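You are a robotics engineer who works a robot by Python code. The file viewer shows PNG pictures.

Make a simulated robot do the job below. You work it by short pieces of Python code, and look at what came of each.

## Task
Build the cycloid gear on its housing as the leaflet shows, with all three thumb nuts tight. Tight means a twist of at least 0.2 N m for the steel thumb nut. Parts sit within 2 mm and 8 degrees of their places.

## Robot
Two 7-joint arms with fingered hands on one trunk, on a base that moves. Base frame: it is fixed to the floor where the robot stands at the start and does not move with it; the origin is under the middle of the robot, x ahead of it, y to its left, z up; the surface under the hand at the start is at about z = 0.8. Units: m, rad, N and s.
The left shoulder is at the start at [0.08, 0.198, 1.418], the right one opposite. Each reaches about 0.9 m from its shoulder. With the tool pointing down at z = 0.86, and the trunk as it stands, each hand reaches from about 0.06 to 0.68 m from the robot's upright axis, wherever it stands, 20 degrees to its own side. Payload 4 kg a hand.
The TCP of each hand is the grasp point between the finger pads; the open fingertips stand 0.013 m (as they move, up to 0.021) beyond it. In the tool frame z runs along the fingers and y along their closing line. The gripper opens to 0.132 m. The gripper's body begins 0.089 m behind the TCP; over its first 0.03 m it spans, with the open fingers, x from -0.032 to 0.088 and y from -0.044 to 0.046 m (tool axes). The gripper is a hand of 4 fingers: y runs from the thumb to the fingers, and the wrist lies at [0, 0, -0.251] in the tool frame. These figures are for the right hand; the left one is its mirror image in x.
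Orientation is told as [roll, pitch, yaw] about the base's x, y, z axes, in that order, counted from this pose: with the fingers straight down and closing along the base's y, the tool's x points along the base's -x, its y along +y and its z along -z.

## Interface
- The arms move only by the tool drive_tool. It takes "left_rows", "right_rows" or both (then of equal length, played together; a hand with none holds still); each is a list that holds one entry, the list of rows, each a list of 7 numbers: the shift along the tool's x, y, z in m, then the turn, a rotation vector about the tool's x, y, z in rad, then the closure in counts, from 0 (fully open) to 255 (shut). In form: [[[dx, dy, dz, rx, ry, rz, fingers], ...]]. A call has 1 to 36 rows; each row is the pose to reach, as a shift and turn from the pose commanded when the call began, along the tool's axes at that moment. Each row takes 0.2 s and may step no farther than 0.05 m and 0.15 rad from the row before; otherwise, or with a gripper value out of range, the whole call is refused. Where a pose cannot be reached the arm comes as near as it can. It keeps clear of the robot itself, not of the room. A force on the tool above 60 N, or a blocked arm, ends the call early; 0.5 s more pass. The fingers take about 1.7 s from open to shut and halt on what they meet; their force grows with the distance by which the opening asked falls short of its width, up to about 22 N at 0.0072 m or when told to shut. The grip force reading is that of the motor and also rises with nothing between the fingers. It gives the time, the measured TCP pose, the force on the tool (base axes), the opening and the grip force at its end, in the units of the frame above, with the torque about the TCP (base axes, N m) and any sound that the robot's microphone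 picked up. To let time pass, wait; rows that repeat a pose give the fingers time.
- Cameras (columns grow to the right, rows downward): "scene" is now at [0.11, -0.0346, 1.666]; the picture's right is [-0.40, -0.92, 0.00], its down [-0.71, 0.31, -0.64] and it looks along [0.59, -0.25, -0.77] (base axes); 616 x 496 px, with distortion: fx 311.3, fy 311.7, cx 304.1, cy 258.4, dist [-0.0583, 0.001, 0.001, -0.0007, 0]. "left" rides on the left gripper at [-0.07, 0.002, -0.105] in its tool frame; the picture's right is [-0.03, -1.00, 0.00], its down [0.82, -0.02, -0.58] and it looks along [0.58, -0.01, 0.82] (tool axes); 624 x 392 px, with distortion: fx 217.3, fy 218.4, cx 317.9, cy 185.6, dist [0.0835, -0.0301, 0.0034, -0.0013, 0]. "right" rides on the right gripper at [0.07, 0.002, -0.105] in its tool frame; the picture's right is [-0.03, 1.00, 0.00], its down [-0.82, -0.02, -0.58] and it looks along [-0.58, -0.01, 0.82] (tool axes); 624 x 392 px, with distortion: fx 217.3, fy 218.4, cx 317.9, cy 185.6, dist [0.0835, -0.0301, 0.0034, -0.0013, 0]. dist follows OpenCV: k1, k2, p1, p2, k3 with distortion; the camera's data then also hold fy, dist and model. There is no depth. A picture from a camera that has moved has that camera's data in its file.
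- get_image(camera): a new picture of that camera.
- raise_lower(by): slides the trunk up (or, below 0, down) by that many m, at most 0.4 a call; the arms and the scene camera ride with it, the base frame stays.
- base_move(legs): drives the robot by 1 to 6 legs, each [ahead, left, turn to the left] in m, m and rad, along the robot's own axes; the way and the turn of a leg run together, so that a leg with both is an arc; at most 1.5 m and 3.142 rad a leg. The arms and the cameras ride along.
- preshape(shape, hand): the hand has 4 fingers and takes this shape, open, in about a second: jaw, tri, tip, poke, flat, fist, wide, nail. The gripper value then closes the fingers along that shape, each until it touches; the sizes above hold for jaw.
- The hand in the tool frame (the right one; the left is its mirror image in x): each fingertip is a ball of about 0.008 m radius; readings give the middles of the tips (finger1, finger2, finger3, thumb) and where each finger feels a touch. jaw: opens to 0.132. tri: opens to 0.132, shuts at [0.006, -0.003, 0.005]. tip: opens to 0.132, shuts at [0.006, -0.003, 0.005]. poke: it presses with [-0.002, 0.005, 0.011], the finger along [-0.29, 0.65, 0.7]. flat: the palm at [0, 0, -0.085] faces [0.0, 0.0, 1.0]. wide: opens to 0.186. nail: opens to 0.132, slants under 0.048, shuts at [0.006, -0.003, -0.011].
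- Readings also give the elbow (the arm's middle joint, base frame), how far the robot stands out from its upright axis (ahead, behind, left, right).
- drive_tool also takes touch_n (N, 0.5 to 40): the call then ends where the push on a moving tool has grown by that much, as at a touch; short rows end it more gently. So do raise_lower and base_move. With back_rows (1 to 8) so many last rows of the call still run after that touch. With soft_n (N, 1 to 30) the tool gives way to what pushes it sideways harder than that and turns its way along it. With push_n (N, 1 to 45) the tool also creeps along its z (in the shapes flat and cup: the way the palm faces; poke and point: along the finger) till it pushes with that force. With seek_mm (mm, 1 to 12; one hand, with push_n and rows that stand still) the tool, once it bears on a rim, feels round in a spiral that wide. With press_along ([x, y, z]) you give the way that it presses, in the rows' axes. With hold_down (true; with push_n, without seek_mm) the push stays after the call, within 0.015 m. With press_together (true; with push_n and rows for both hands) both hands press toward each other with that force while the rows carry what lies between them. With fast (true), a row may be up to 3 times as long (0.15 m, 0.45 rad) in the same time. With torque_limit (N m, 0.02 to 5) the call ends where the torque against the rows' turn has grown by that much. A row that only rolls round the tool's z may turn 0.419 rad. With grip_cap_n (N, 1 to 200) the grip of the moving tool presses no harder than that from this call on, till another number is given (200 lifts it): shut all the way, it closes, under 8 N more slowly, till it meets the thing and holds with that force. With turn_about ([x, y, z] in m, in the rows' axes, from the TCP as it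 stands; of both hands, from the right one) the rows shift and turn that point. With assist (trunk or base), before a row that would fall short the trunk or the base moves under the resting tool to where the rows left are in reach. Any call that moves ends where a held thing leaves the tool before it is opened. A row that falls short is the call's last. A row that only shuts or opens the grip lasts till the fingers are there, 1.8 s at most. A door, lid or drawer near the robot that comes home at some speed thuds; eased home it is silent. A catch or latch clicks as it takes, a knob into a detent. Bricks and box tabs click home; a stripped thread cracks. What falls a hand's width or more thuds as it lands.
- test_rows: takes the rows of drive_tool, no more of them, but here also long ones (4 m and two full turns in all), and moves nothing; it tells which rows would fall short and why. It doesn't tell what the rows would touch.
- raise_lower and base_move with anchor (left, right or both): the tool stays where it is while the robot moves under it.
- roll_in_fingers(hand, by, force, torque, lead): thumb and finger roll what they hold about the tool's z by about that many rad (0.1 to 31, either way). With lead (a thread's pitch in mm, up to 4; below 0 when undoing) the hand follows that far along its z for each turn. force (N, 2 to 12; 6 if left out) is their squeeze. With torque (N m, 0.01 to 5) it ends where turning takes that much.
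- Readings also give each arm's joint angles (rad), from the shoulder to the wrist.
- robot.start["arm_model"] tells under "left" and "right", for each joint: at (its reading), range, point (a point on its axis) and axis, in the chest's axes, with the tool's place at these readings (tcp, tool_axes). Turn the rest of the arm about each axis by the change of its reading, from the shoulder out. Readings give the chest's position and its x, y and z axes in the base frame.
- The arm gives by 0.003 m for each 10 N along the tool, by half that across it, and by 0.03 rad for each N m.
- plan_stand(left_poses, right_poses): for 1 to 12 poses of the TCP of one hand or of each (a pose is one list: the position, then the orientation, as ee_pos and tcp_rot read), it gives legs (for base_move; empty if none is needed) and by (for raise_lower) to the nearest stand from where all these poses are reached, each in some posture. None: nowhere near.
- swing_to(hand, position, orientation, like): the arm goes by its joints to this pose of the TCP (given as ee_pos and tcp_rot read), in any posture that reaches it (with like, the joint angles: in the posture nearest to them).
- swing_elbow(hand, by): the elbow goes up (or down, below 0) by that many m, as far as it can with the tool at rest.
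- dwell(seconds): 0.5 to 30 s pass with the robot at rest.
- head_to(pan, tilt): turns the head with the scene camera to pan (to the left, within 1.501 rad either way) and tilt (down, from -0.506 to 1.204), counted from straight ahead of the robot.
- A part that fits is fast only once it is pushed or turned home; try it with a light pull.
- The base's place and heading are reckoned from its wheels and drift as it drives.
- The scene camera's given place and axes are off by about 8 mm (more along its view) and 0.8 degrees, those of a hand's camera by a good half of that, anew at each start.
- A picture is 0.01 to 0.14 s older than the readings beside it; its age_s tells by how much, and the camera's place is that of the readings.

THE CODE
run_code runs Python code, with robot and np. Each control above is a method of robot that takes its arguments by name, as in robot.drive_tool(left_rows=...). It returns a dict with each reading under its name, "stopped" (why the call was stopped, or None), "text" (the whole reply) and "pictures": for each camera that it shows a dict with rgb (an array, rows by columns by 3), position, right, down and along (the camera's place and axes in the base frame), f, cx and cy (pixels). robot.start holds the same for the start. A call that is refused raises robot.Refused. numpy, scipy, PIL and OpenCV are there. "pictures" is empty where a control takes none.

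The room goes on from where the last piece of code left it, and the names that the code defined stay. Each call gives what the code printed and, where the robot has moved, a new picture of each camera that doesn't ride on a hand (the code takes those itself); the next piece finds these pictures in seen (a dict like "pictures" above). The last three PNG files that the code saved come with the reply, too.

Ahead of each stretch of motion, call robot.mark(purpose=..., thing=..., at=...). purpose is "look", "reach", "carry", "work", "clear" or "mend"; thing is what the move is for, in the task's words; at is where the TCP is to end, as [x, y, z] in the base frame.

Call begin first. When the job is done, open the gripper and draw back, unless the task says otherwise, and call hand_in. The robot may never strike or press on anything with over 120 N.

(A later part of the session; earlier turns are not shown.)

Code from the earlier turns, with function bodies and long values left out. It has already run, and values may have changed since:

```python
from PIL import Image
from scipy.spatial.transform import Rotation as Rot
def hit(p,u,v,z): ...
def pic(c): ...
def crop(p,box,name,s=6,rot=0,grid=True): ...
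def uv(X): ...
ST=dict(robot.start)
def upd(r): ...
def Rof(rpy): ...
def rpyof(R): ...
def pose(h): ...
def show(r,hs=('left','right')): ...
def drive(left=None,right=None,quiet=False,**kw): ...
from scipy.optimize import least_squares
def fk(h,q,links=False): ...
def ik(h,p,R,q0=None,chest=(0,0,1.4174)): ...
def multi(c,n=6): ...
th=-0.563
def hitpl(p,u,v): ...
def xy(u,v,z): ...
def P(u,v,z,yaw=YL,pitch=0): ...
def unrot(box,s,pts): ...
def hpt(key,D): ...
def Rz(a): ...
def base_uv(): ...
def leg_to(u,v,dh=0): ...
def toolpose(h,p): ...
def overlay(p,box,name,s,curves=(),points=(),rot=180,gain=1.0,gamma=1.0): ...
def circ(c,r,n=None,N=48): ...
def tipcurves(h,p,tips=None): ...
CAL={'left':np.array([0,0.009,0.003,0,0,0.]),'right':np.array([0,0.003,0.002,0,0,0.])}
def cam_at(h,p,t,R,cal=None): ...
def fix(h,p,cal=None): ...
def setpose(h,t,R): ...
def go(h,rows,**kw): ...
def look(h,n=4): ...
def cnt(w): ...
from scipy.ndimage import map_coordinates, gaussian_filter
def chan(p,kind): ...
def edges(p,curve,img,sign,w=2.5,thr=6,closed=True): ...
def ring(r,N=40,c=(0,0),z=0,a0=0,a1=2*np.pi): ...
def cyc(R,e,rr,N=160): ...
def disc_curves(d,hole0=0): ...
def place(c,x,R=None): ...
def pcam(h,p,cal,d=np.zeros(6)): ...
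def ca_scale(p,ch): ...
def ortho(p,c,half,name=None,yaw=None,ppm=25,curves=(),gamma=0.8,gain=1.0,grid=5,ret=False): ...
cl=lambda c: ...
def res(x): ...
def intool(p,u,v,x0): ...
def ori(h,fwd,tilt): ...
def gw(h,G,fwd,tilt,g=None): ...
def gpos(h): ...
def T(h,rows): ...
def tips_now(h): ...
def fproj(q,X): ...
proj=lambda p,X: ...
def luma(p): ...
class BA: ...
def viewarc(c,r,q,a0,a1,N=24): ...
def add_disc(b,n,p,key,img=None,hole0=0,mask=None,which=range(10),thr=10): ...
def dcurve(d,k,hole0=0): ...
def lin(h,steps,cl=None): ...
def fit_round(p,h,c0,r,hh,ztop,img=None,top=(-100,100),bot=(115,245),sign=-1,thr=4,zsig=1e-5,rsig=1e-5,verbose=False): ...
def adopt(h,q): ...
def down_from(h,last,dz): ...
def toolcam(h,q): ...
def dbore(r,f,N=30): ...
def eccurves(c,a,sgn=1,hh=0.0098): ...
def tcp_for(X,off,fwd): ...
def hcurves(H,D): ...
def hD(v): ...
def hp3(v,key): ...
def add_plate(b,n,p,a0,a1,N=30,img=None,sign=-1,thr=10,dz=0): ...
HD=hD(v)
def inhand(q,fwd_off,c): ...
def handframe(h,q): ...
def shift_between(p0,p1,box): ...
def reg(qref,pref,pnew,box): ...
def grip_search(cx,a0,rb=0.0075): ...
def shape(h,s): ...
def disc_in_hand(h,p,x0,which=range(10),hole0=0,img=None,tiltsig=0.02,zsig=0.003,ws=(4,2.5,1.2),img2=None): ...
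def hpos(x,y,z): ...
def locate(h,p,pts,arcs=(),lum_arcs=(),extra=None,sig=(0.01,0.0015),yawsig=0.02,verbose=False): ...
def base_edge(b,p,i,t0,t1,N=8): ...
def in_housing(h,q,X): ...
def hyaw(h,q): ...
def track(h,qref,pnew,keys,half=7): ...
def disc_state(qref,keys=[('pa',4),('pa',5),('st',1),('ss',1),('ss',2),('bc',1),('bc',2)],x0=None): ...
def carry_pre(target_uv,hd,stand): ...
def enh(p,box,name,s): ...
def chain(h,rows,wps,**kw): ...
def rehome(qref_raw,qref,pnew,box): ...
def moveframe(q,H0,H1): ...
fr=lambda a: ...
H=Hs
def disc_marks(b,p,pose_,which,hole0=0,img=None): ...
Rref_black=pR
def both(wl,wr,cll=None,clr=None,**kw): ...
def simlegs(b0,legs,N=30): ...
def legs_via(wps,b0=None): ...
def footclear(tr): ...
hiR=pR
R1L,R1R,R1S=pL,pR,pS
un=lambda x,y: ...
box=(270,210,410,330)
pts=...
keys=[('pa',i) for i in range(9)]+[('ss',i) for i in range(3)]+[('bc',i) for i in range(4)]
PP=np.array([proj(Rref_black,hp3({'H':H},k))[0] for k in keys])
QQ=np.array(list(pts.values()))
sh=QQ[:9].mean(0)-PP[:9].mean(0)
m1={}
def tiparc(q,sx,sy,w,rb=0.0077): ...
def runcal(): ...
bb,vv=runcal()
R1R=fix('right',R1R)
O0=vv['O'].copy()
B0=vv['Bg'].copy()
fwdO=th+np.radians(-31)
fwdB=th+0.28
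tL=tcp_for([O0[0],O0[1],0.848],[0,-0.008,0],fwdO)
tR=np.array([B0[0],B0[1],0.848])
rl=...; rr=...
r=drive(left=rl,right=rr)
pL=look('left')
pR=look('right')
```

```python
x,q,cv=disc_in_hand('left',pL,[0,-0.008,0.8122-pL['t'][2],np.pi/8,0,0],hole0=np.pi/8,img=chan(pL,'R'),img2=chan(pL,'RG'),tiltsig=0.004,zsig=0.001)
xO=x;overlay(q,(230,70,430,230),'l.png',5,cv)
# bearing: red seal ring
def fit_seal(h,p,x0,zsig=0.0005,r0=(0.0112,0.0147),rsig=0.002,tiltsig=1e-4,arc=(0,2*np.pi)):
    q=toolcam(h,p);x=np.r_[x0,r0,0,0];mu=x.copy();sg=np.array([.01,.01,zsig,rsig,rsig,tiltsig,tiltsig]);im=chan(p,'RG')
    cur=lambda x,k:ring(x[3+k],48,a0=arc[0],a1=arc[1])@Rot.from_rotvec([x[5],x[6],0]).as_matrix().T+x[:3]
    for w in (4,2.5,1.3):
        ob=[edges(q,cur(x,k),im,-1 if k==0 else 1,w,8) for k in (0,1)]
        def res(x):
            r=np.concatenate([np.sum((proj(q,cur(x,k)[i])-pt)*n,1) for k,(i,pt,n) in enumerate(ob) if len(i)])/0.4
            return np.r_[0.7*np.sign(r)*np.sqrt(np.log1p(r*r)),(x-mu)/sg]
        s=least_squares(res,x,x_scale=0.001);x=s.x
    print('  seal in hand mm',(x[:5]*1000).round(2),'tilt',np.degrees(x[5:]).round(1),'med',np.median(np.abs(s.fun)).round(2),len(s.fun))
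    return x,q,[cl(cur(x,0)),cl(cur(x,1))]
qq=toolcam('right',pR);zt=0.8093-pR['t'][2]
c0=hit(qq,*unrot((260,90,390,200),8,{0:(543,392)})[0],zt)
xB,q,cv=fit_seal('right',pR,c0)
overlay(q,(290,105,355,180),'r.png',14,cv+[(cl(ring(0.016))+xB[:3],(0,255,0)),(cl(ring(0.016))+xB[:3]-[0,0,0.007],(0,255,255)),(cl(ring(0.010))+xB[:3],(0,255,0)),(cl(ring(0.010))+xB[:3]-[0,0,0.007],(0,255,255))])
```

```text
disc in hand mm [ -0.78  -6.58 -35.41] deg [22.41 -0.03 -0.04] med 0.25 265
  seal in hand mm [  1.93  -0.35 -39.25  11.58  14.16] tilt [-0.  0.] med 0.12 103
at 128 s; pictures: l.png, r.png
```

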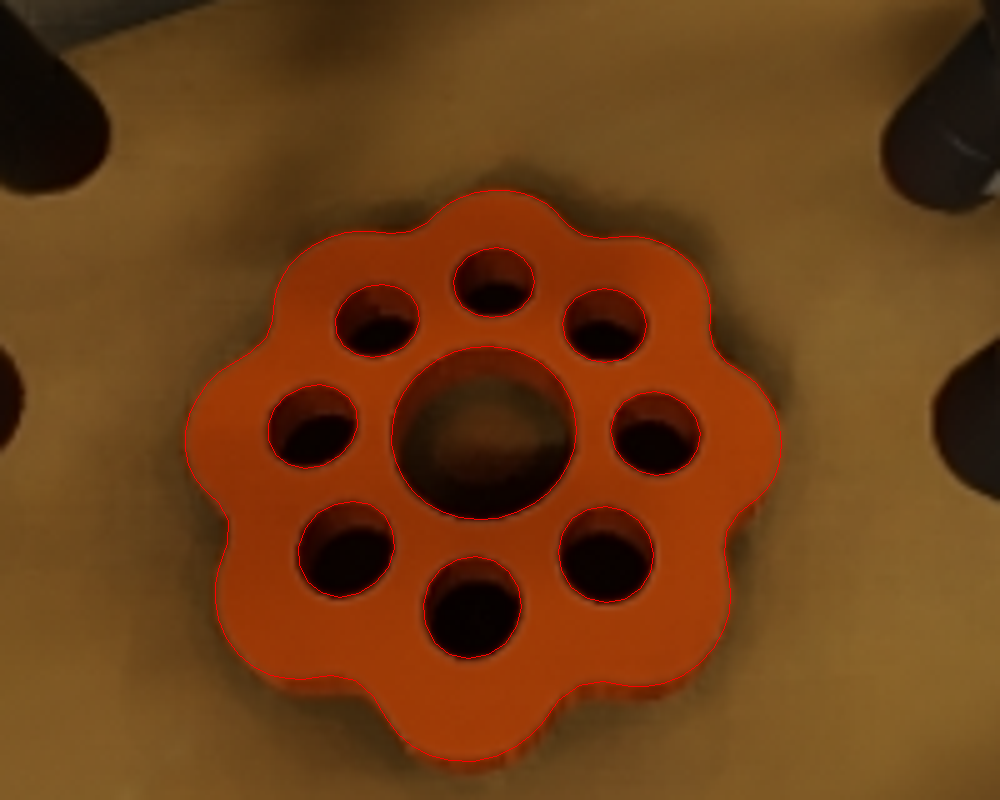

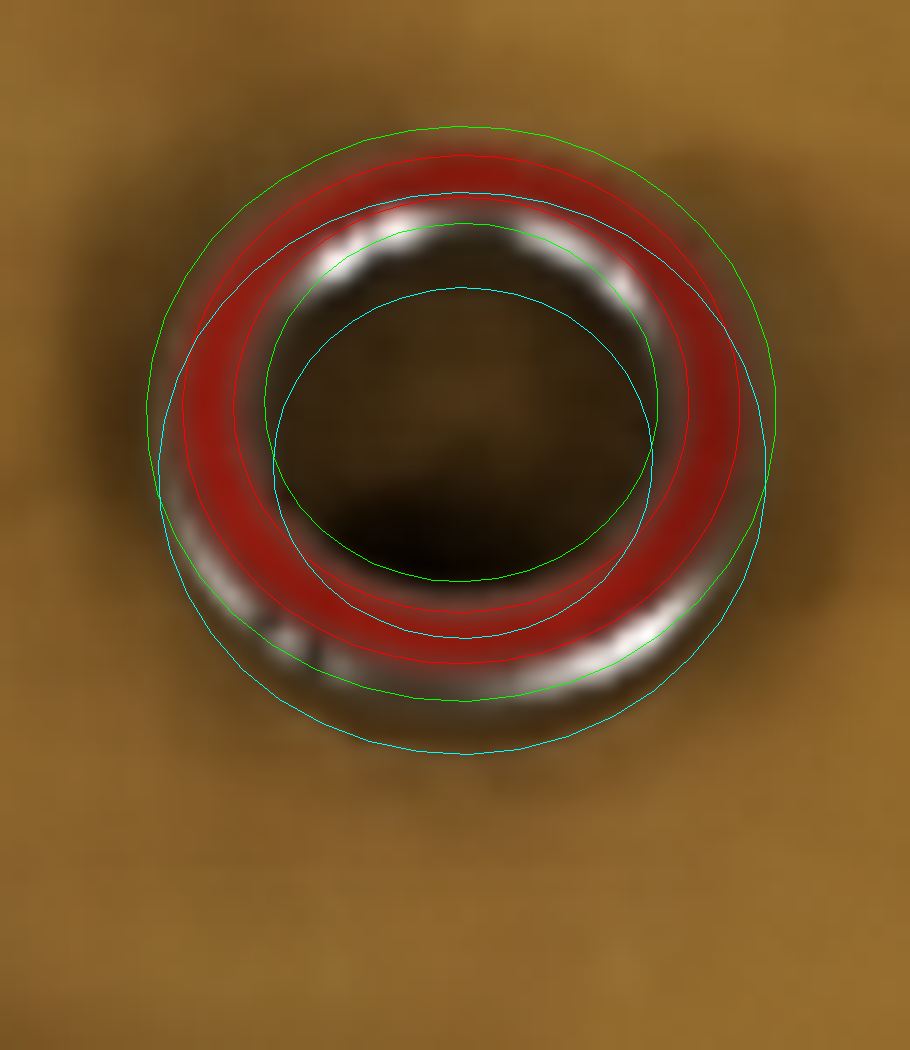

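```python
dL=handframe('left',pL)@np.array([xO[0],xO[1]+0.009,0]);dL[2]=0
dR=handframe('right',pR)@np.array([xB[0],xB[1],0]);dR[2]=0
def desc(h,d,dz,cl=None,pre=0.003,step=0.0007,n=8):
    st=[d*0.6-[0,0,(dz-pre)*0.3],d-[0,0,(dz-pre)*0.6],d-[0,0,(dz-pre)*0.85],d-[0,0,dz-pre]]+[d-[0,0,dz-pre+step*(i+1)] for i in range(n)]
    return lin(h,st,cl)
rl=desc('left',dL,0.0308);rr=desc('right',dR,0.0319)
r=drive(left=rl,right=rr,touch_n=2.5)
pL=look('left');pR=look('right')
x,q,cv=disc_in_hand('left',pL,[0,-0.009,-0.0045,np.pi/8,0,0],hole0=np.pi/8,img=chan(pL,'R'),img2=chan(pL,'RG'),tiltsig=0.004,zsig=0.002);xO=x
overlay(q,(200,80,460,260),'l.png',4,cv)
xB,q,cv=fit_seal('right',pR,[0,0,-0.008],zsig=0.003,r0=(0.01158,0.01416),rsig=0.00005)
overlay(q,(260,110,390,230),'r.png',8,cv)
```

```text
t 131.7 stopped: stopped in row 12 (left hand): the force on the tool changed by as much as was asked; the commanded pose now lies on the row's line, as far along as the tool got base [-0.1511, -0.913, -0.474]
  left [0.4522, -1.0114, 0.8138] [0.0, 0.001, 2.039] F [-0.3, 0.3, 1.2] T [-0.04, 0.02, 0.01] w 0.0958 g 0.1 q [-0.037, 0.333, 0.583, 0.428, 2.667, 1.599, 0.497]
  right [0.3013, -1.1834, 0.8148] [-0.001, -0.004, -0.279] F [0.0, 0.6, 1.2] T [0.03, -0.04, 0.0] w 0.0404 g 0.1 q [-0.339, 0.145, 0.668, 0.609, 2.621, 1.703, 1.201]
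  | right_touch: [[0.0194, 0.0271, 0.0151], -, -, -]
  | left joints allow a turn about the tool's z of: [3.491, -2.443]
  | right joints allow a turn about the tool's z of: [1.745, -4.189]
  | stops so far: 1
  | stopped in row 12 (left hand): the force on the tool changed by as much as was asked; the commanded pose now lies on the row's line, as far along as the tool got
  cam-tool [ 0.4523 -1.0119  0.8147] [0.0004 0.0027 2.0375] minus cmd mm [ 0.1 -0.5  0.9]
  cam-tool [ 0.2986 -1.1831  0.8128] [-0.0005 -0.0005 -0.2798] minus cmd mm [-2.7  0.3 -2. ]
  disc in hand mm [-0.05 -9.92 -2.2 ] deg [22.41 -0.04  0.  ] med 0.29 263
  seal in hand mm [-0.66  1.19 -5.54 11.62 14.13] tilt [0. 0.] med 0.15 103
at 132 s; pictures: scene, l.png, r.png
```

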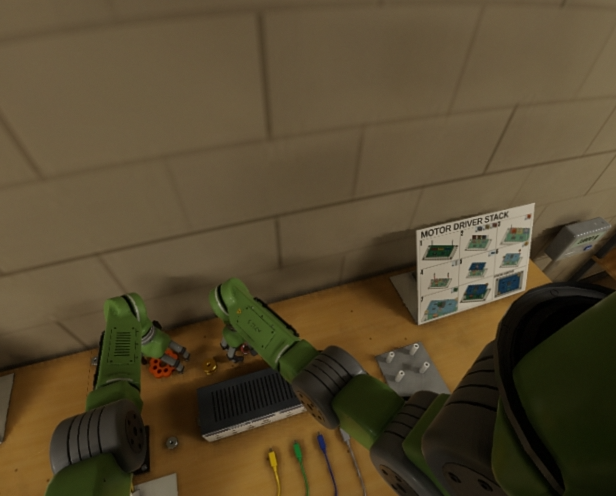

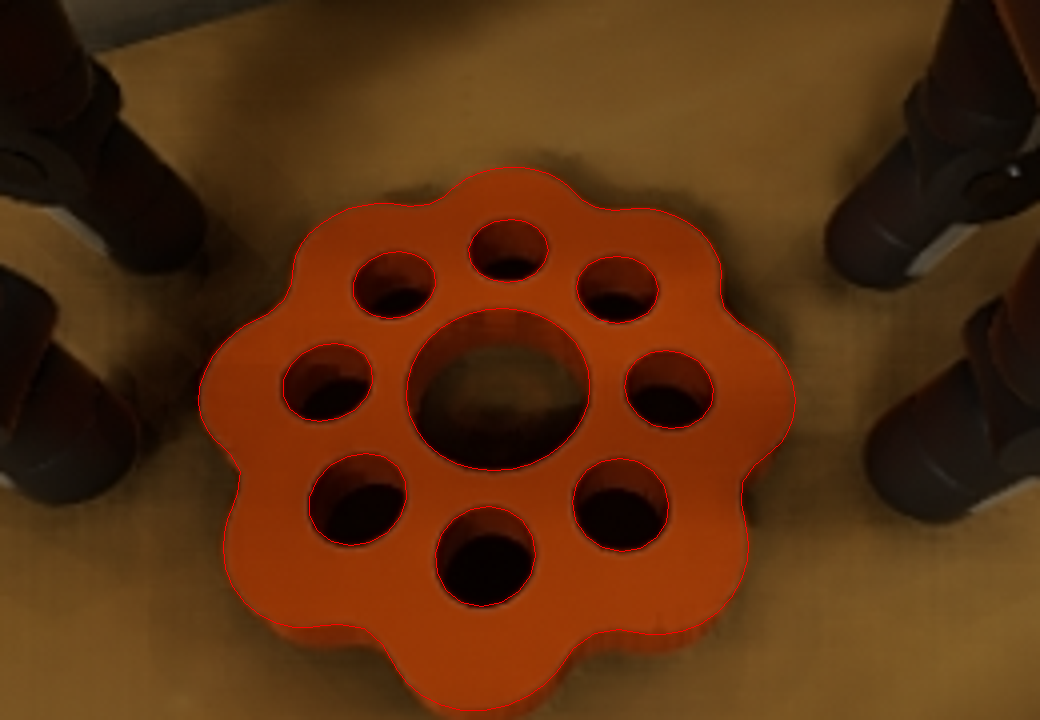

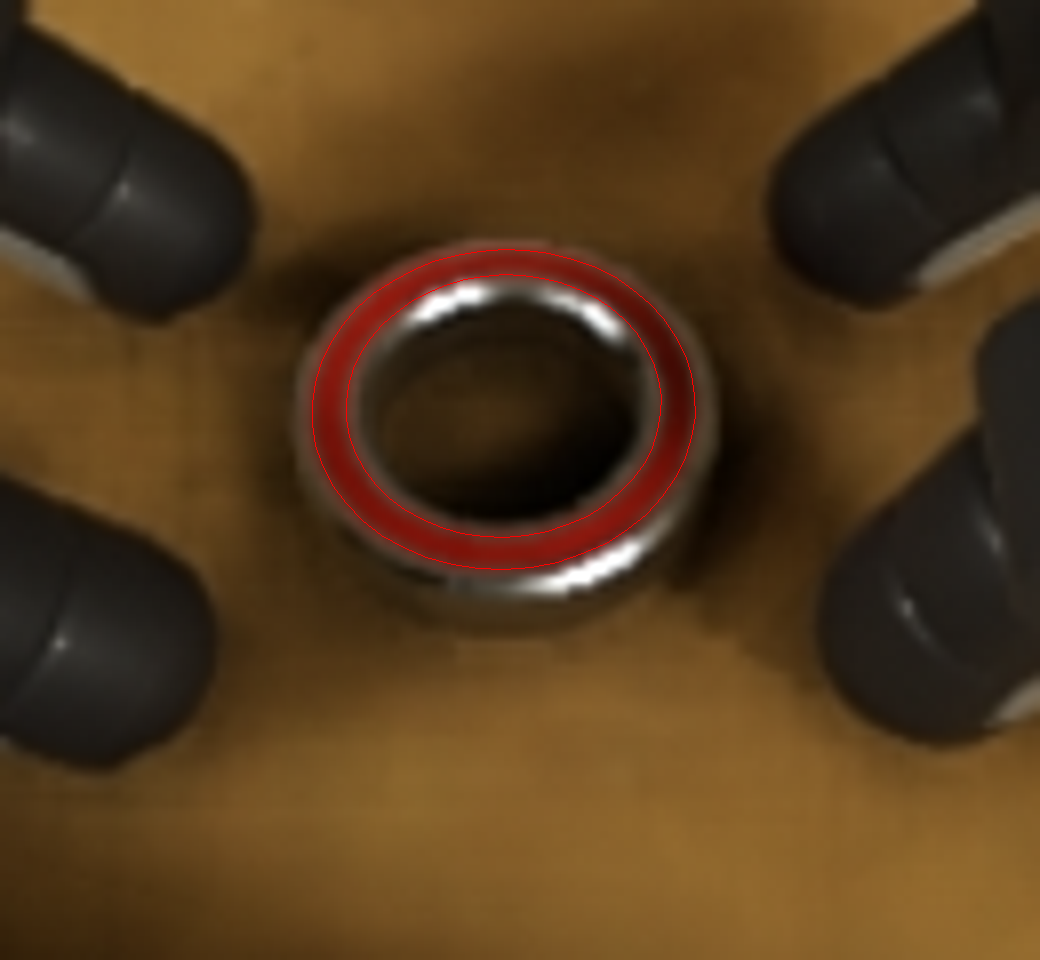

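```python
r=drive(left=lin('left',[[0,0,0]],255),right=lin('right',[[0,0,0]],255),grip_cap_n=7,push_n=3)
print(r['left_fingertips'],r['right_fingertips'])
pL=look('left');pR=look('right')
x,q,cv=disc_in_hand('left',pL,xO,hole0=np.pi/8,img=chan(pL,'R'),img2=chan(pL,'RG'),tiltsig=0.02,zsig=0.002);xO=x
overlay(q,(200,80,460,260),'l.png',4,cv)
xB,q,cv=fit_seal('right',pR,xB[:3],zsig=0.003,r0=(0.01158,0.01416),rsig=0.00005,tiltsig=0.05)
overlay(q,(260,110,390,230),'r.png',8,cv)
```

```text
t 134.1 stopped: None base [-0.1511, -0.913, -0.474]
  left [0.4526, -1.0115, 0.8143] [0.0, 0.001, 2.039] F [-0.6, -0.8, 2.1] T [-0.02, 0.03, 0.01] w 0.0644 g 7.1 q [-0.035, 0.339, 0.579, 0.424, 2.667, 1.599, 0.496]
  right [0.3013, -1.1834, 0.8143] [0.0, -0.005, -0.278] F [0.0, 1.3, 3.5] T [-0.04, -0.05, 0.04] w 0.0055 g 7.5 q [-0.339, 0.145, 0.667, 0.611, 2.623, 1.698, 1.203]
  | left_touch: [[-0.0158, 0.0384, 0.0075], [0.0166, 0.0296, 0.005], [0.0158, -0.0327, 0.0066], [-0.0157, -0.039, 0.0052]]
  | right_touch: [[0.0149, 0.0031, 0.0094], [-0.0135, 0.0087, 0.0121], [-0.0147, -0.0098, 0.0134], -]
  | left joints allow a turn about the tool's z of: [3.491, -2.443]
  | right joints allow a turn about the tool's z of: [1.745, -4.189]
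  | stops so far: 1
[[-0.0186, 0.0405, 0.0057], [0.0183, 0.0338, 0.0049], [0.0181, -0.0356, 0.0057], [-0.0195, -0.0435, 0.0046]] [[0.0183, 0.0057, 0.004], [-0.017, 0.0109, 0.0035], [-0.0179, -0.0122, 0.0038], [0.0197, -0.0037, 0.0029]]
  cam-tool [ 0.4535 -1.0128  0.8147] [0.0014 0.003  2.0387] minus cmd mm [ 0.9 -1.3  0.4]
  cam-tool [ 0.299  -1.1823  0.8137] [-0.0008 -0.0037 -0.2795] minus cmd mm [-2.3  1.1 -0.6]
  disc in hand mm [-0.74 -9.79 -2.5 ] deg [22.33 -0.02 -0.08] med 0.28 244
  seal in hand mm [ 0.17  2.01 -6.47 11.59 14.15] tilt [-0.4 -0.6] med 0.2 59
at 134 s; pictures: scene, l.png, r.png
```

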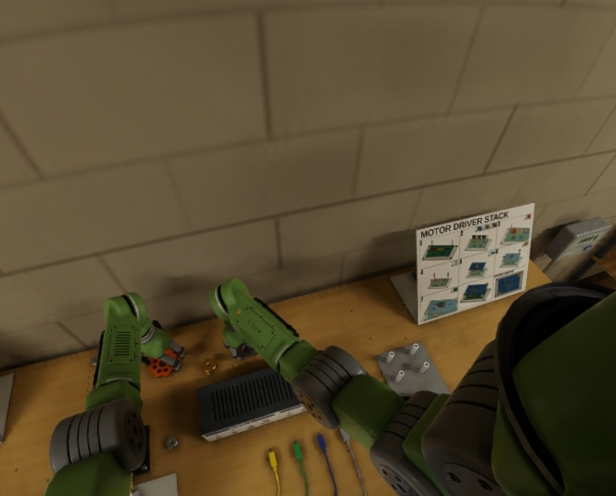

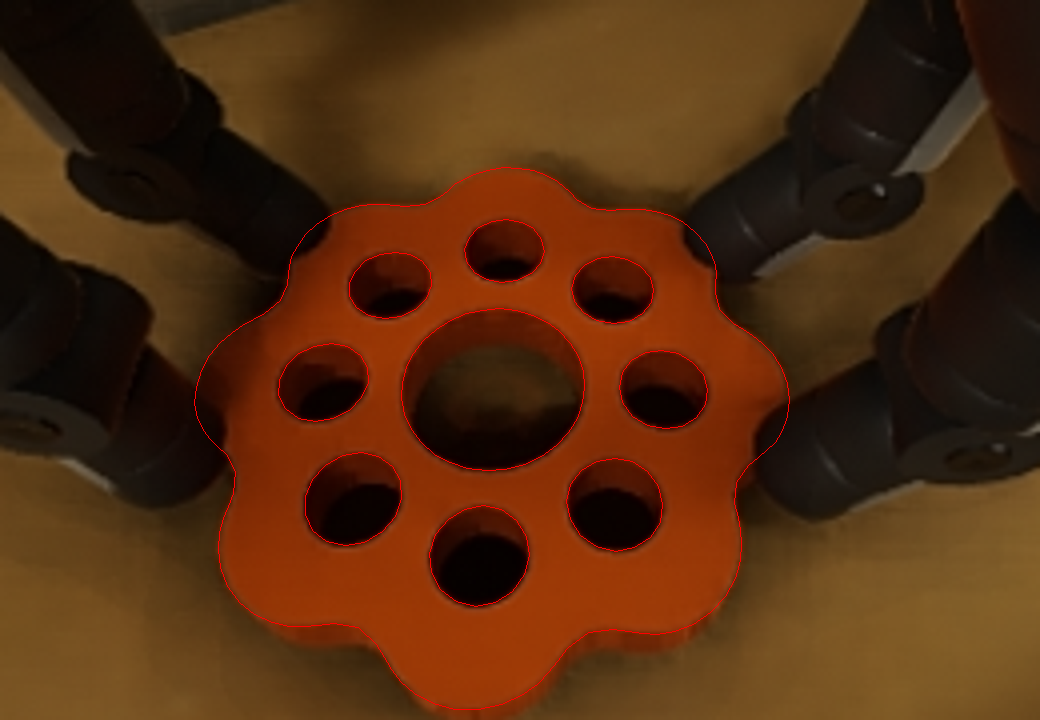

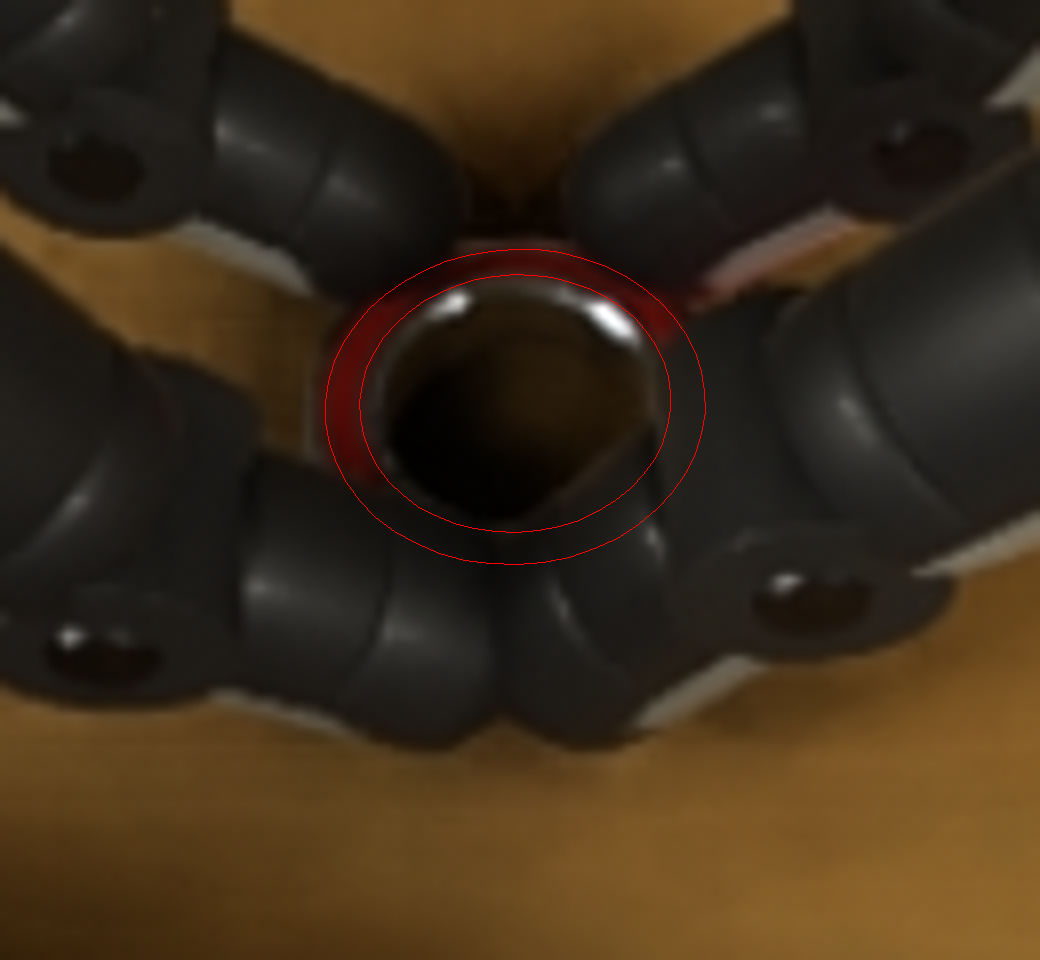

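```python
robot.mark(purpose='carry',thing='orange disc and bearing',at=list(map(float,hpos(0.006,0,0.025))))
st=[[0,0,0],[0,0,0],[0,0,0.003],[0,0,0.009],[0,0,0.017],[0,0,0.025]]
r=drive(left=lin('left',st,255),right=lin('right',st,255),grip_cap_n=13)
print(r['left_fingertips'],r['right_fingertips'])
pL=look('left');pR=look('right')
x,q,cv=disc_in_hand('left',pL,xO,hole0=np.pi/8,img=chan(pL,'R'),img2=chan(pL,'RG'),tiltsig=0.03,zsig=0.003);xO=x
overlay(q,(200,80,460,260),'l.png',4,cv)
xB,q,cv=fit_seal('right',pR,xB[:3],zsig=0.003,r0=(0.01158,0.01416),rsig=0.00005,tiltsig=0.05)
overlay(q,(260,110,390,230),'r.png',8,cv,gamma=0.7)
```

```text
t 136.5 stopped: None base [-0.1511, -0.913, -0.474]
  left [0.4524, -1.0097, 0.8418] [0.0, 0.001, 2.039] F [-0.5, 0.3, -0.3] T [0.01, -0.03, 0.01] w 0.0631 g 13.2 q [-0.033, 0.26, 0.7, 0.466, 2.621, 1.707, 0.45]
  right [0.2991, -1.1832, 0.8409] [0.0, -0.003, -0.278] F [-0.2, 0.0, -0.1] T [0.04, 0.02, -0.01] w 0.0042 g 9.4 q [-0.34, 0.093, 0.756, 0.649, 2.578, 1.801, 1.159]
  | left_touch: [[-0.016, 0.0373, 0.0042], [0.0163, 0.0288, 0.0044], [0.0159, -0.0326, 0.0049], [-0.0166, -0.0396, 0.0056]]
  | right_touch: [[0.0166, 0.0029, 0.0081], [-0.0144, 0.0083, 0.0118], [-0.0144, -0.0117, 0.0132], -]
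  | left joints allow a turn about the tool's z of: [3.491, -2.618]
  | right joints allow a turn about the tool's z of: [1.92, -4.189]
  | stops so far: 1
[[-0.0186, 0.0405, 0.0057], [0.0183, 0.0333, 0.0051], [0.0181, -0.0356, 0.0057], [-0.0185, -0.0432, 0.0055]] [[0.0183, 0.0057, 0.004], [-0.0177, 0.0099, 0.0042], [-0.0184, -0.0114, 0.0048], [0.0197, -0.0037, 0.0029]]
  cam-tool [ 0.4516 -1.0102  0.8415] [-0.0009  0.004   2.037 ] minus cmd mm [-0.8 -0.5 -0.3]
  cam-tool [ 0.2982 -1.1813  0.8396] [ 0.0008 -0.0015 -0.2788] minus cmd mm [-0.9  1.9 -1.3]
  disc in hand mm [-0.74 -9.91 -2.37] deg [22.53  0.14  0.02] med 0.29 215
  seal in hand mm [ 0.97  2.57 -7.55 11.6  14.14] tilt [-1.3 -0. ] med 0.31 51
at 137 s; pictures: scene, l.png, r.png
```

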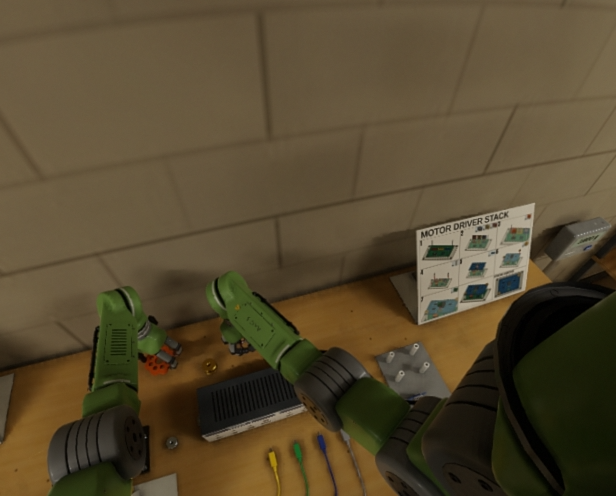

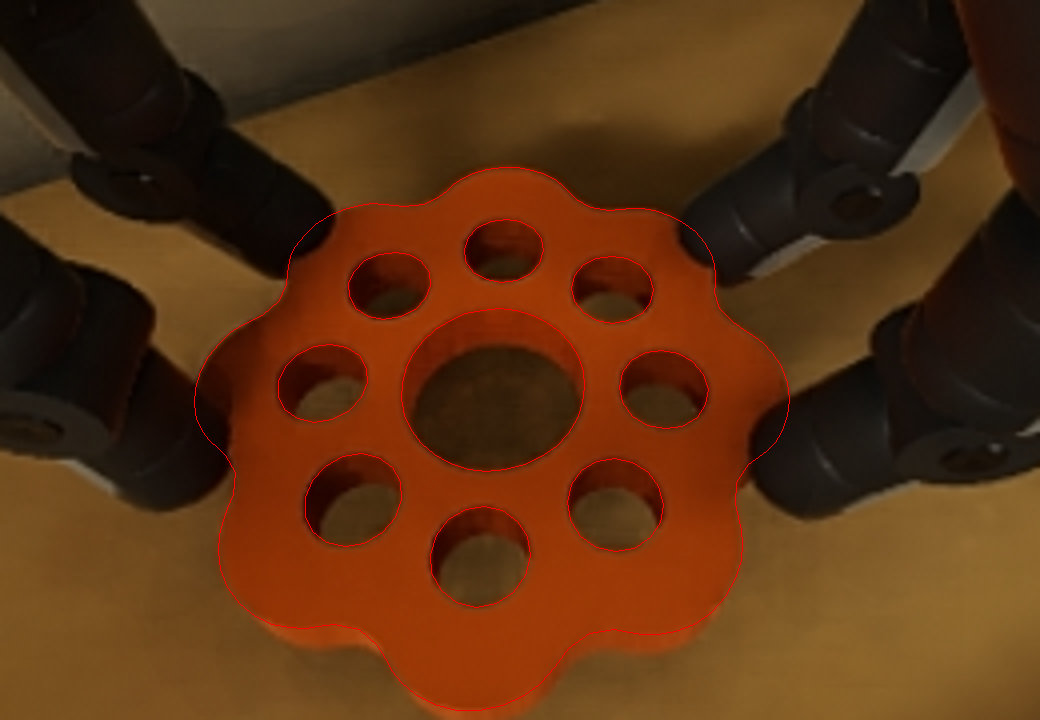

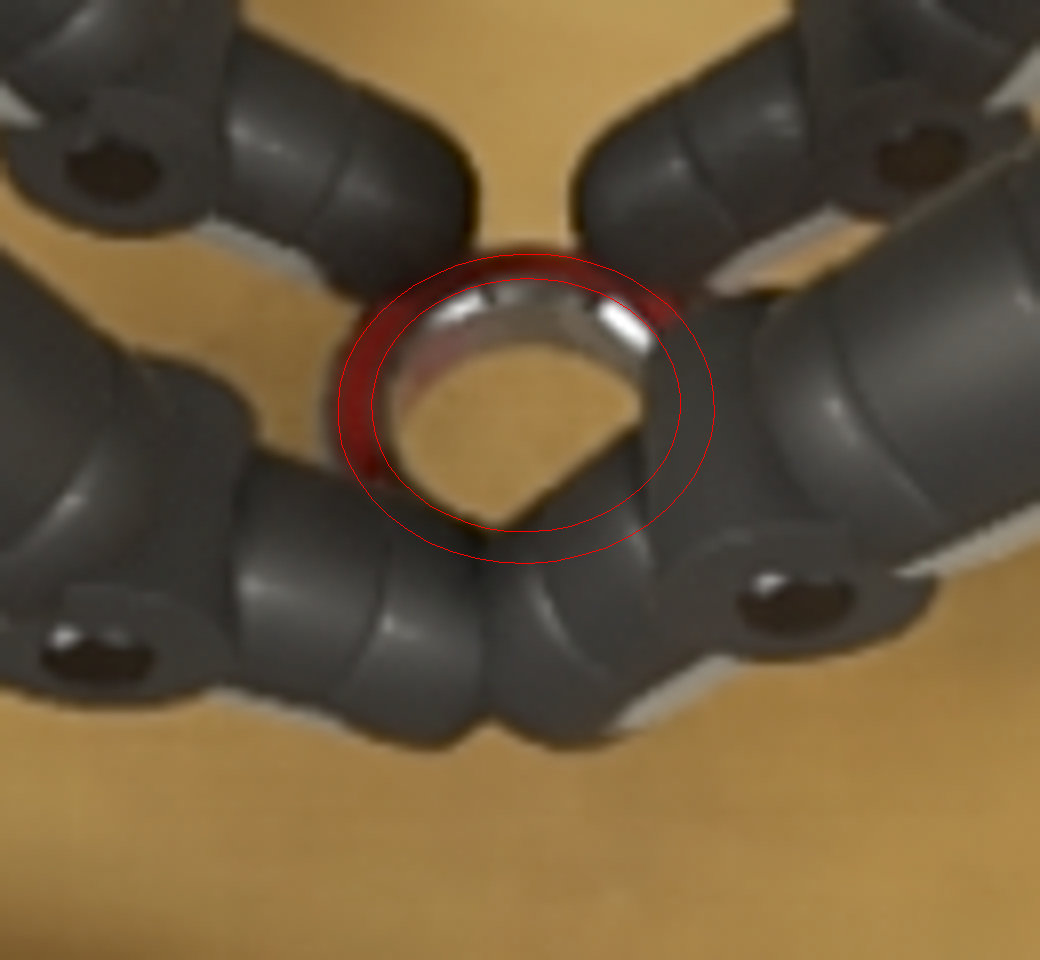

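```python
xOh=xO.copy();xBh=xB.copy();held_L=pL;held_R=pR
bu=base_uv();print(bu)
def shoulder(h,b=None):
    b=base_uv() if b is None else b;return b[:2]+Rz(b[2])[:2,:2]@np.array([0.077,0.198 if h=='left' else -0.198])
def relpos(h,ang,rad,z,b=None):
    b=base_uv() if b is None else b;s=shoulder(h,b)+rad*np.array([np.cos(b[2]+np.radians(ang)),np.sin(b[2]+np.radians(ang))]);return xy(s[0],s[1],z)
pl=relpos('left',-22,0.46,1.115);pr=relpos('right',0,0.45,1.115)
hl=th+bu[2]+np.radians(-42);hr=th+bu[2]+np.radians(35)
a=pose('left')[0];c_=pose('right')[0]
for tl in (0.06,0.1,0.14):
    rl,rr=both([([a[0],a[1],0.94],ori('left',fwdO,0)),(pl,ori('left',hl,tl))],[([c_[0],c_[1],0.94],ori('right',fwdB,0)),(pr,ori('right',hr,tl))],vmax=0.03)
    tx=robot.test_rows(left_rows=[rl],right_rows=[rr])['text'].split('\n')[0];print(tl,len(rl),tx)
    if tx.startswith('every'): break
print(uv(pl),uv(pr))
if tx.startswith('every'):
    r=drive(left=rl,right=rr)
    print(uv(r['left_elbow']),uv(r['right_elbow']),r['chest position'])
    pL=look('left');pR=look('right')
    xB,q,cv=fit_seal('right',pR,xB[:3],zsig=0.003,r0=(0.01158,0.01416),rsig=0.00005,tiltsig=0.05)
    overlay(q,(260,110,390,230),'r.png',8,cv,gamma=0.7)
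```

```text
[ 0.3595 -0.8527  0.089 ]
0.06 12 every row is in reach
[ 0.8587 -0.7824  1.115 ] [ 0.902  -1.0031  1.115 ]
t 139.5 stopped: None base [-0.1511, -0.913, -0.474]
  left [0.3079, -1.1228, 1.1161] [0.001, 0.063, 1.938] F [0.0, 0.4, -1.4] T [0.0, 0.02, 0.02] w 0.0631 g 13.1 q [-0.396, -0.094, 1.517, 0.637, 2.051, 2.658, 0.131]
  right [0.228, -1.3282, 1.1152] [0.003, -0.059, 0.129] F [0.0, -0.3, -0.7] T [0.03, -0.02, 0.0] w 0.004 g 13.4 q [0.035, -0.162, 1.573, 0.649, 2.039, 2.695, -0.188]
  | left_touch: [[-0.0156, 0.0374, 0.0051], [0.0159, 0.0284, 0.0047], [0.0164, -0.0321, 0.0048], [-0.0168, -0.0387, 0.004]]
  | right_touch: [[0.0169, 0.0031, 0.0093], [-0.0145, 0.0059, 0.0118], [-0.0136, -0.0106, 0.0132], -]
  | left joints allow a turn about the tool's z of: [3.142, -2.967]
  | right joints allow a turn about the tool's z of: [3.316, -2.793]
  | stops so far: 1
[ 0.5671 -0.6898  1.2539] [ 0.6034 -1.0287  1.2531] [-0.1459, -0.9103, 1.4126]
  cam-tool [ 0.3056 -1.1218  1.1153] [-0.0007  0.0642  1.9387] minus cmd mm [-2.3  1.  -0.8]
  cam-tool [ 0.2269 -1.3281  1.1134] [ 0.0034 -0.0572  0.1288] minus cmd mm [-1.1  0.1 -1.8]
  seal in hand mm [ 1.95  2.52 -8.29 11.59 14.15] tilt [-0.4 -0.5] med 0.18 36
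at 140 s; pictures: scene, r.png
```

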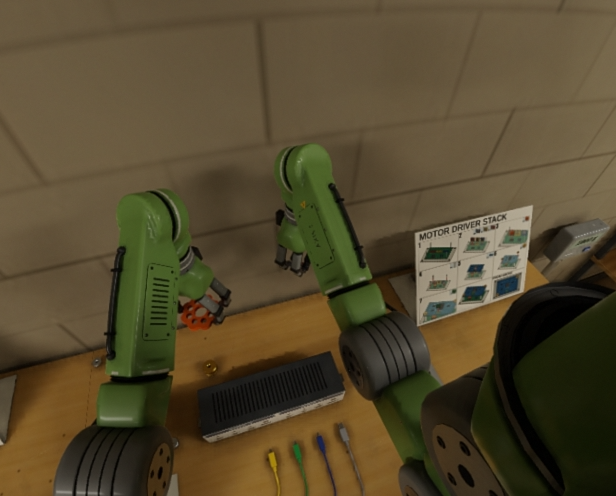

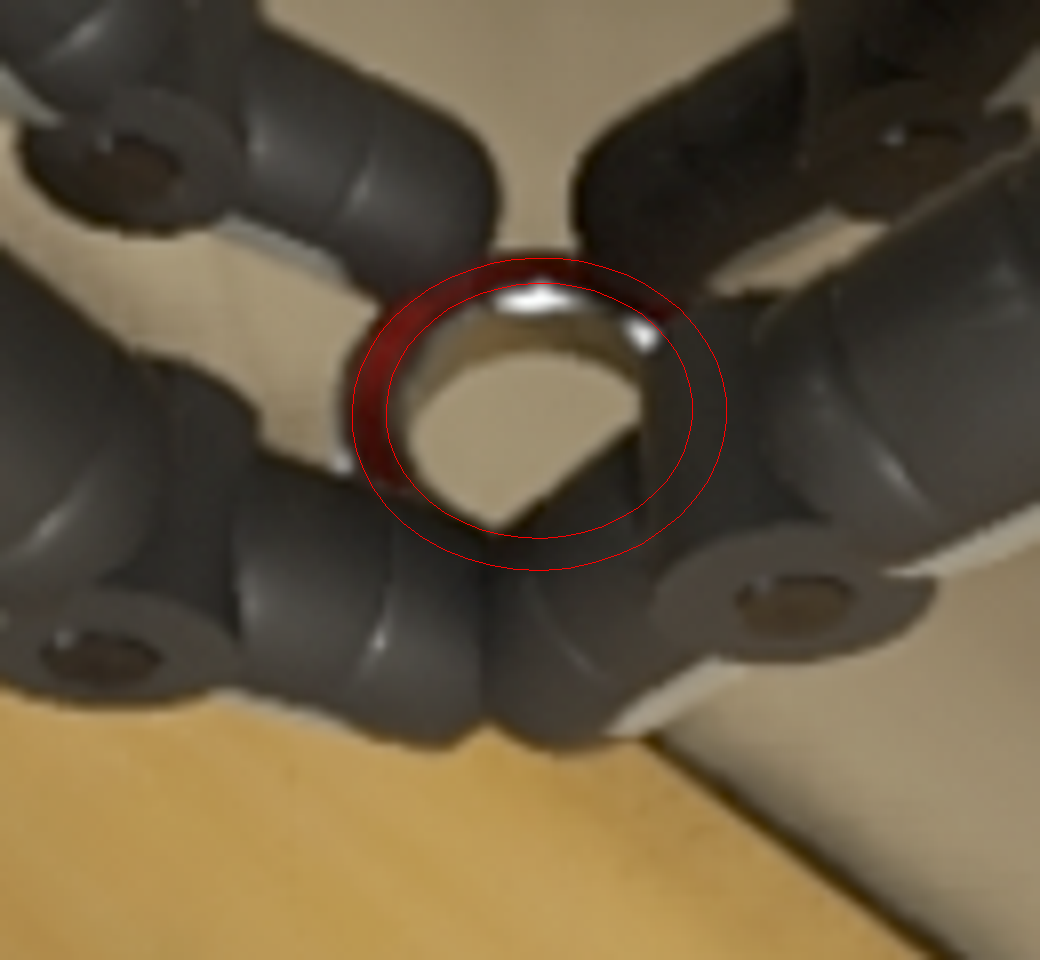

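```python
pA=multi('right',8)
r=upd(robot.dwell(seconds=1.5));show(r,['right']);print(r['right_fingertips'])
pB=multi('right',8)
def seal_shift(p1,p2,box=(308,172,345,200)):
    a=luma(p1);b_=luma(p2);g=np.mgrid[box[1]:box[3],box[0]:box[2]].astype(float)
    s=least_squares(lambda d:(map_coordinates(b_,[g[0]+d[1],g[1]+d[0]],order=3)*d[2]-a[box[1]:box[3],box[0]:box[2]]).ravel(),[0,0,1.]);return s.x
print(seal_shift(pA,pB,(312,180,335,194)))
for p in (pA,pB): fit_seal('right',fix('right',p),xB[:3],zsig=0.003,r0=(0.01158,0.01416),rsig=0.00005,tiltsig=0.01)
im=Image.new('RGB',(1200,560))
for i,p in enumerate((pA,pB)): im.paste(Image.fromarray(p['rgb']).crop((295,150,355,206)).resize((600,560),Image.BICUBIC).rotate(180),(600*i,0))
im.save('r.png')
```

```text
t 141.0 stopped: None base [-0.1511, -0.913, -0.474]
  right [0.2278, -1.3284, 1.1155] [0.003, -0.058, 0.128] F [-0.8, 0.2, 0.1] T [0.0, 0.01, 0.0] w 0.004 g 13.7 q [0.035, -0.161, 1.574, 0.646, 2.037, 2.695, -0.188]
  | left_touch: [[-0.0163, 0.0368, 0.0045], [0.016, 0.0289, 0.0046], [0.0158, -0.0318, 0.0055], [-0.0165, -0.0395, 0.0043]]
  | right_touch: [[0.0157, 0.0029, 0.0086], [-0.0147, 0.0061, 0.0121], [-0.0142, -0.0117, 0.013], -]
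  | stops so far: 1
[[0.0183, 0.0057, 0.004], [-0.0177, 0.0082, 0.0028], [-0.0184, -0.0114, 0.0048], [0.02, -0.0022, 0.0031]]
[0.0027 0.0005 0.9696]
  seal in hand mm [ 1.99  2.5  -8.32 11.59 14.15] tilt [-0. -0.] med 0.14 38
  seal in hand mm [ 2.02  2.39 -8.17 11.59 14.15] tilt [-0. -0.] med 0.25 38
at 141 s; pictures: scene, r.png
```

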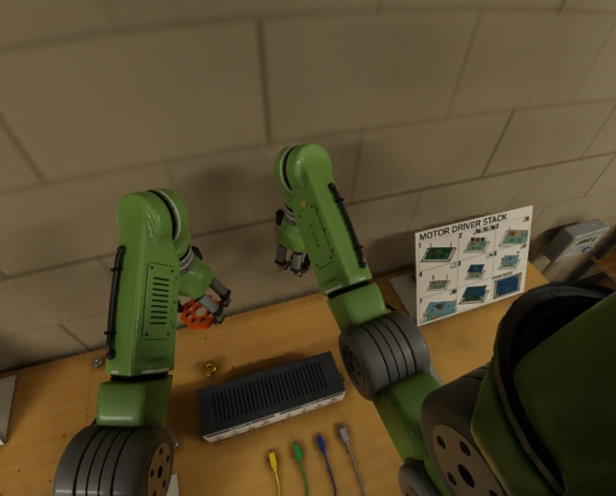

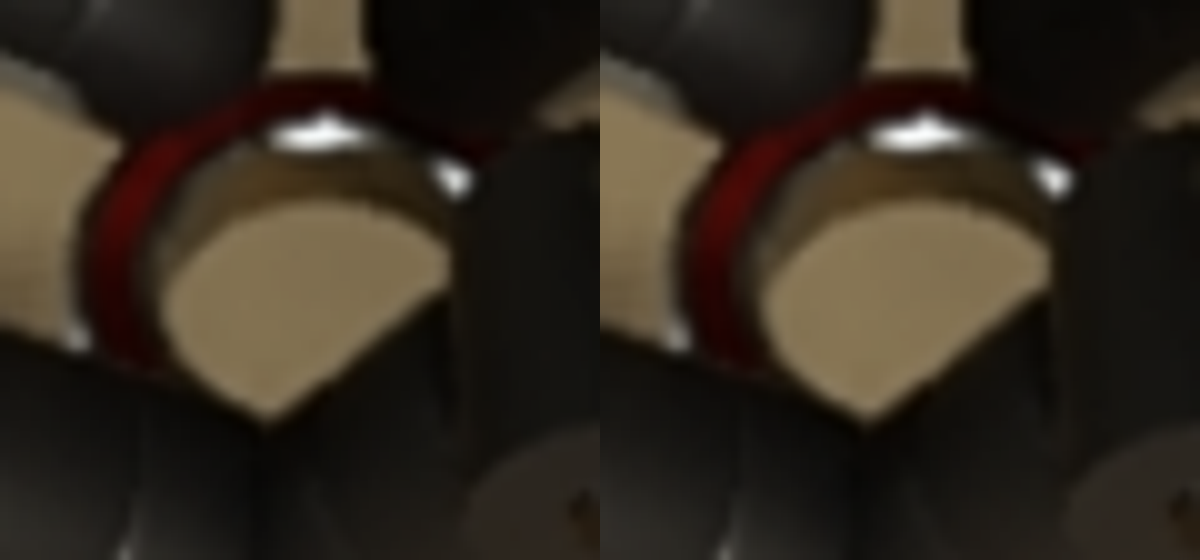

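```python
FOOT=np.array([[u,v] for u in np.linspace(0.47,1.0,27) for v in(-0.45,-0.36,-0.28)])
L=legs_via([[0.14,-0.70,0.089],[0.301,0.315,-0.771]]);tr=simlegs(base_uv(),L);print(np.round(L,3),footclear(tr),tr[:,0].min())
r=upd(robot.base_move(legs=L));show(r);print(base_uv())
pR=look('right');pL=look('left');pS=multi('scene',4)
Image.fromarray(pR['rgb']).resize((1248,784),Image.BICUBIC).rotate(180).save('r.png')
Image.fromarray(pL['rgb']).resize((1248,784),Image.BICUBIC).rotate(180).save('l.png')
overlay(pS,(0,200,400,496),'s.png',3,hcurves(H,HD),rot=0)
```

```text
[[-0.205  0.172  0.   ]
 [-0.194  1.042 -0.86 ]] (np.float64(0.06571368057828396), array([ 0.1912, -0.7356,  0.089 ])) 0.09457486025354232
t 149.0 stopped: None base [0.4403, 0.1332, -1.326]
  left [0.5746, -0.3533, 1.1165] [-0.002, 0.061, 1.07] F [0.6, 1.1, -0.9] T [-0.01, -0.03, 0.0] w 0.063 g 12.5 q [-0.398, -0.093, 1.517, 0.632, 2.051, 2.656, 0.124]
  right [0.3673, -0.4278, 1.1153] [0.004, -0.058, -0.734] F [0.0, -0.3, 0.1] T [-0.01, -0.02, -0.02] w 0.004 g 12.5 q [0.035, -0.162, 1.574, 0.646, 2.037, 2.695, -0.188]
  | left_touch: [[-0.016, 0.0363, 0.0047], [0.016, 0.0299, 0.0054], [0.016, -0.0319, 0.005], [-0.0173, -0.0392, 0.0045]]
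  | right_touch: [[0.0161, 0.0028, 0.009], [-0.0137, 0.0062, 0.011], [-0.0131, -0.0109, 0.0125], -]
  | stops so far: 1
  | cut short: leg 2
[ 0.3013  0.3476 -0.763 ]
  cam-tool [ 0.3662 -0.4273  1.1134] [ 0.0042 -0.0566 -0.7342] minus cmd mm [-1.1  0.5 -1.9]
  cam-tool [ 0.5755 -0.3541  1.1148] [-0.0023  0.0631  1.07  ] minus cmd mm [ 0.9 -0.8 -1.7]
at 149 s; pictures: scene, r.png, l.png, s.png
```

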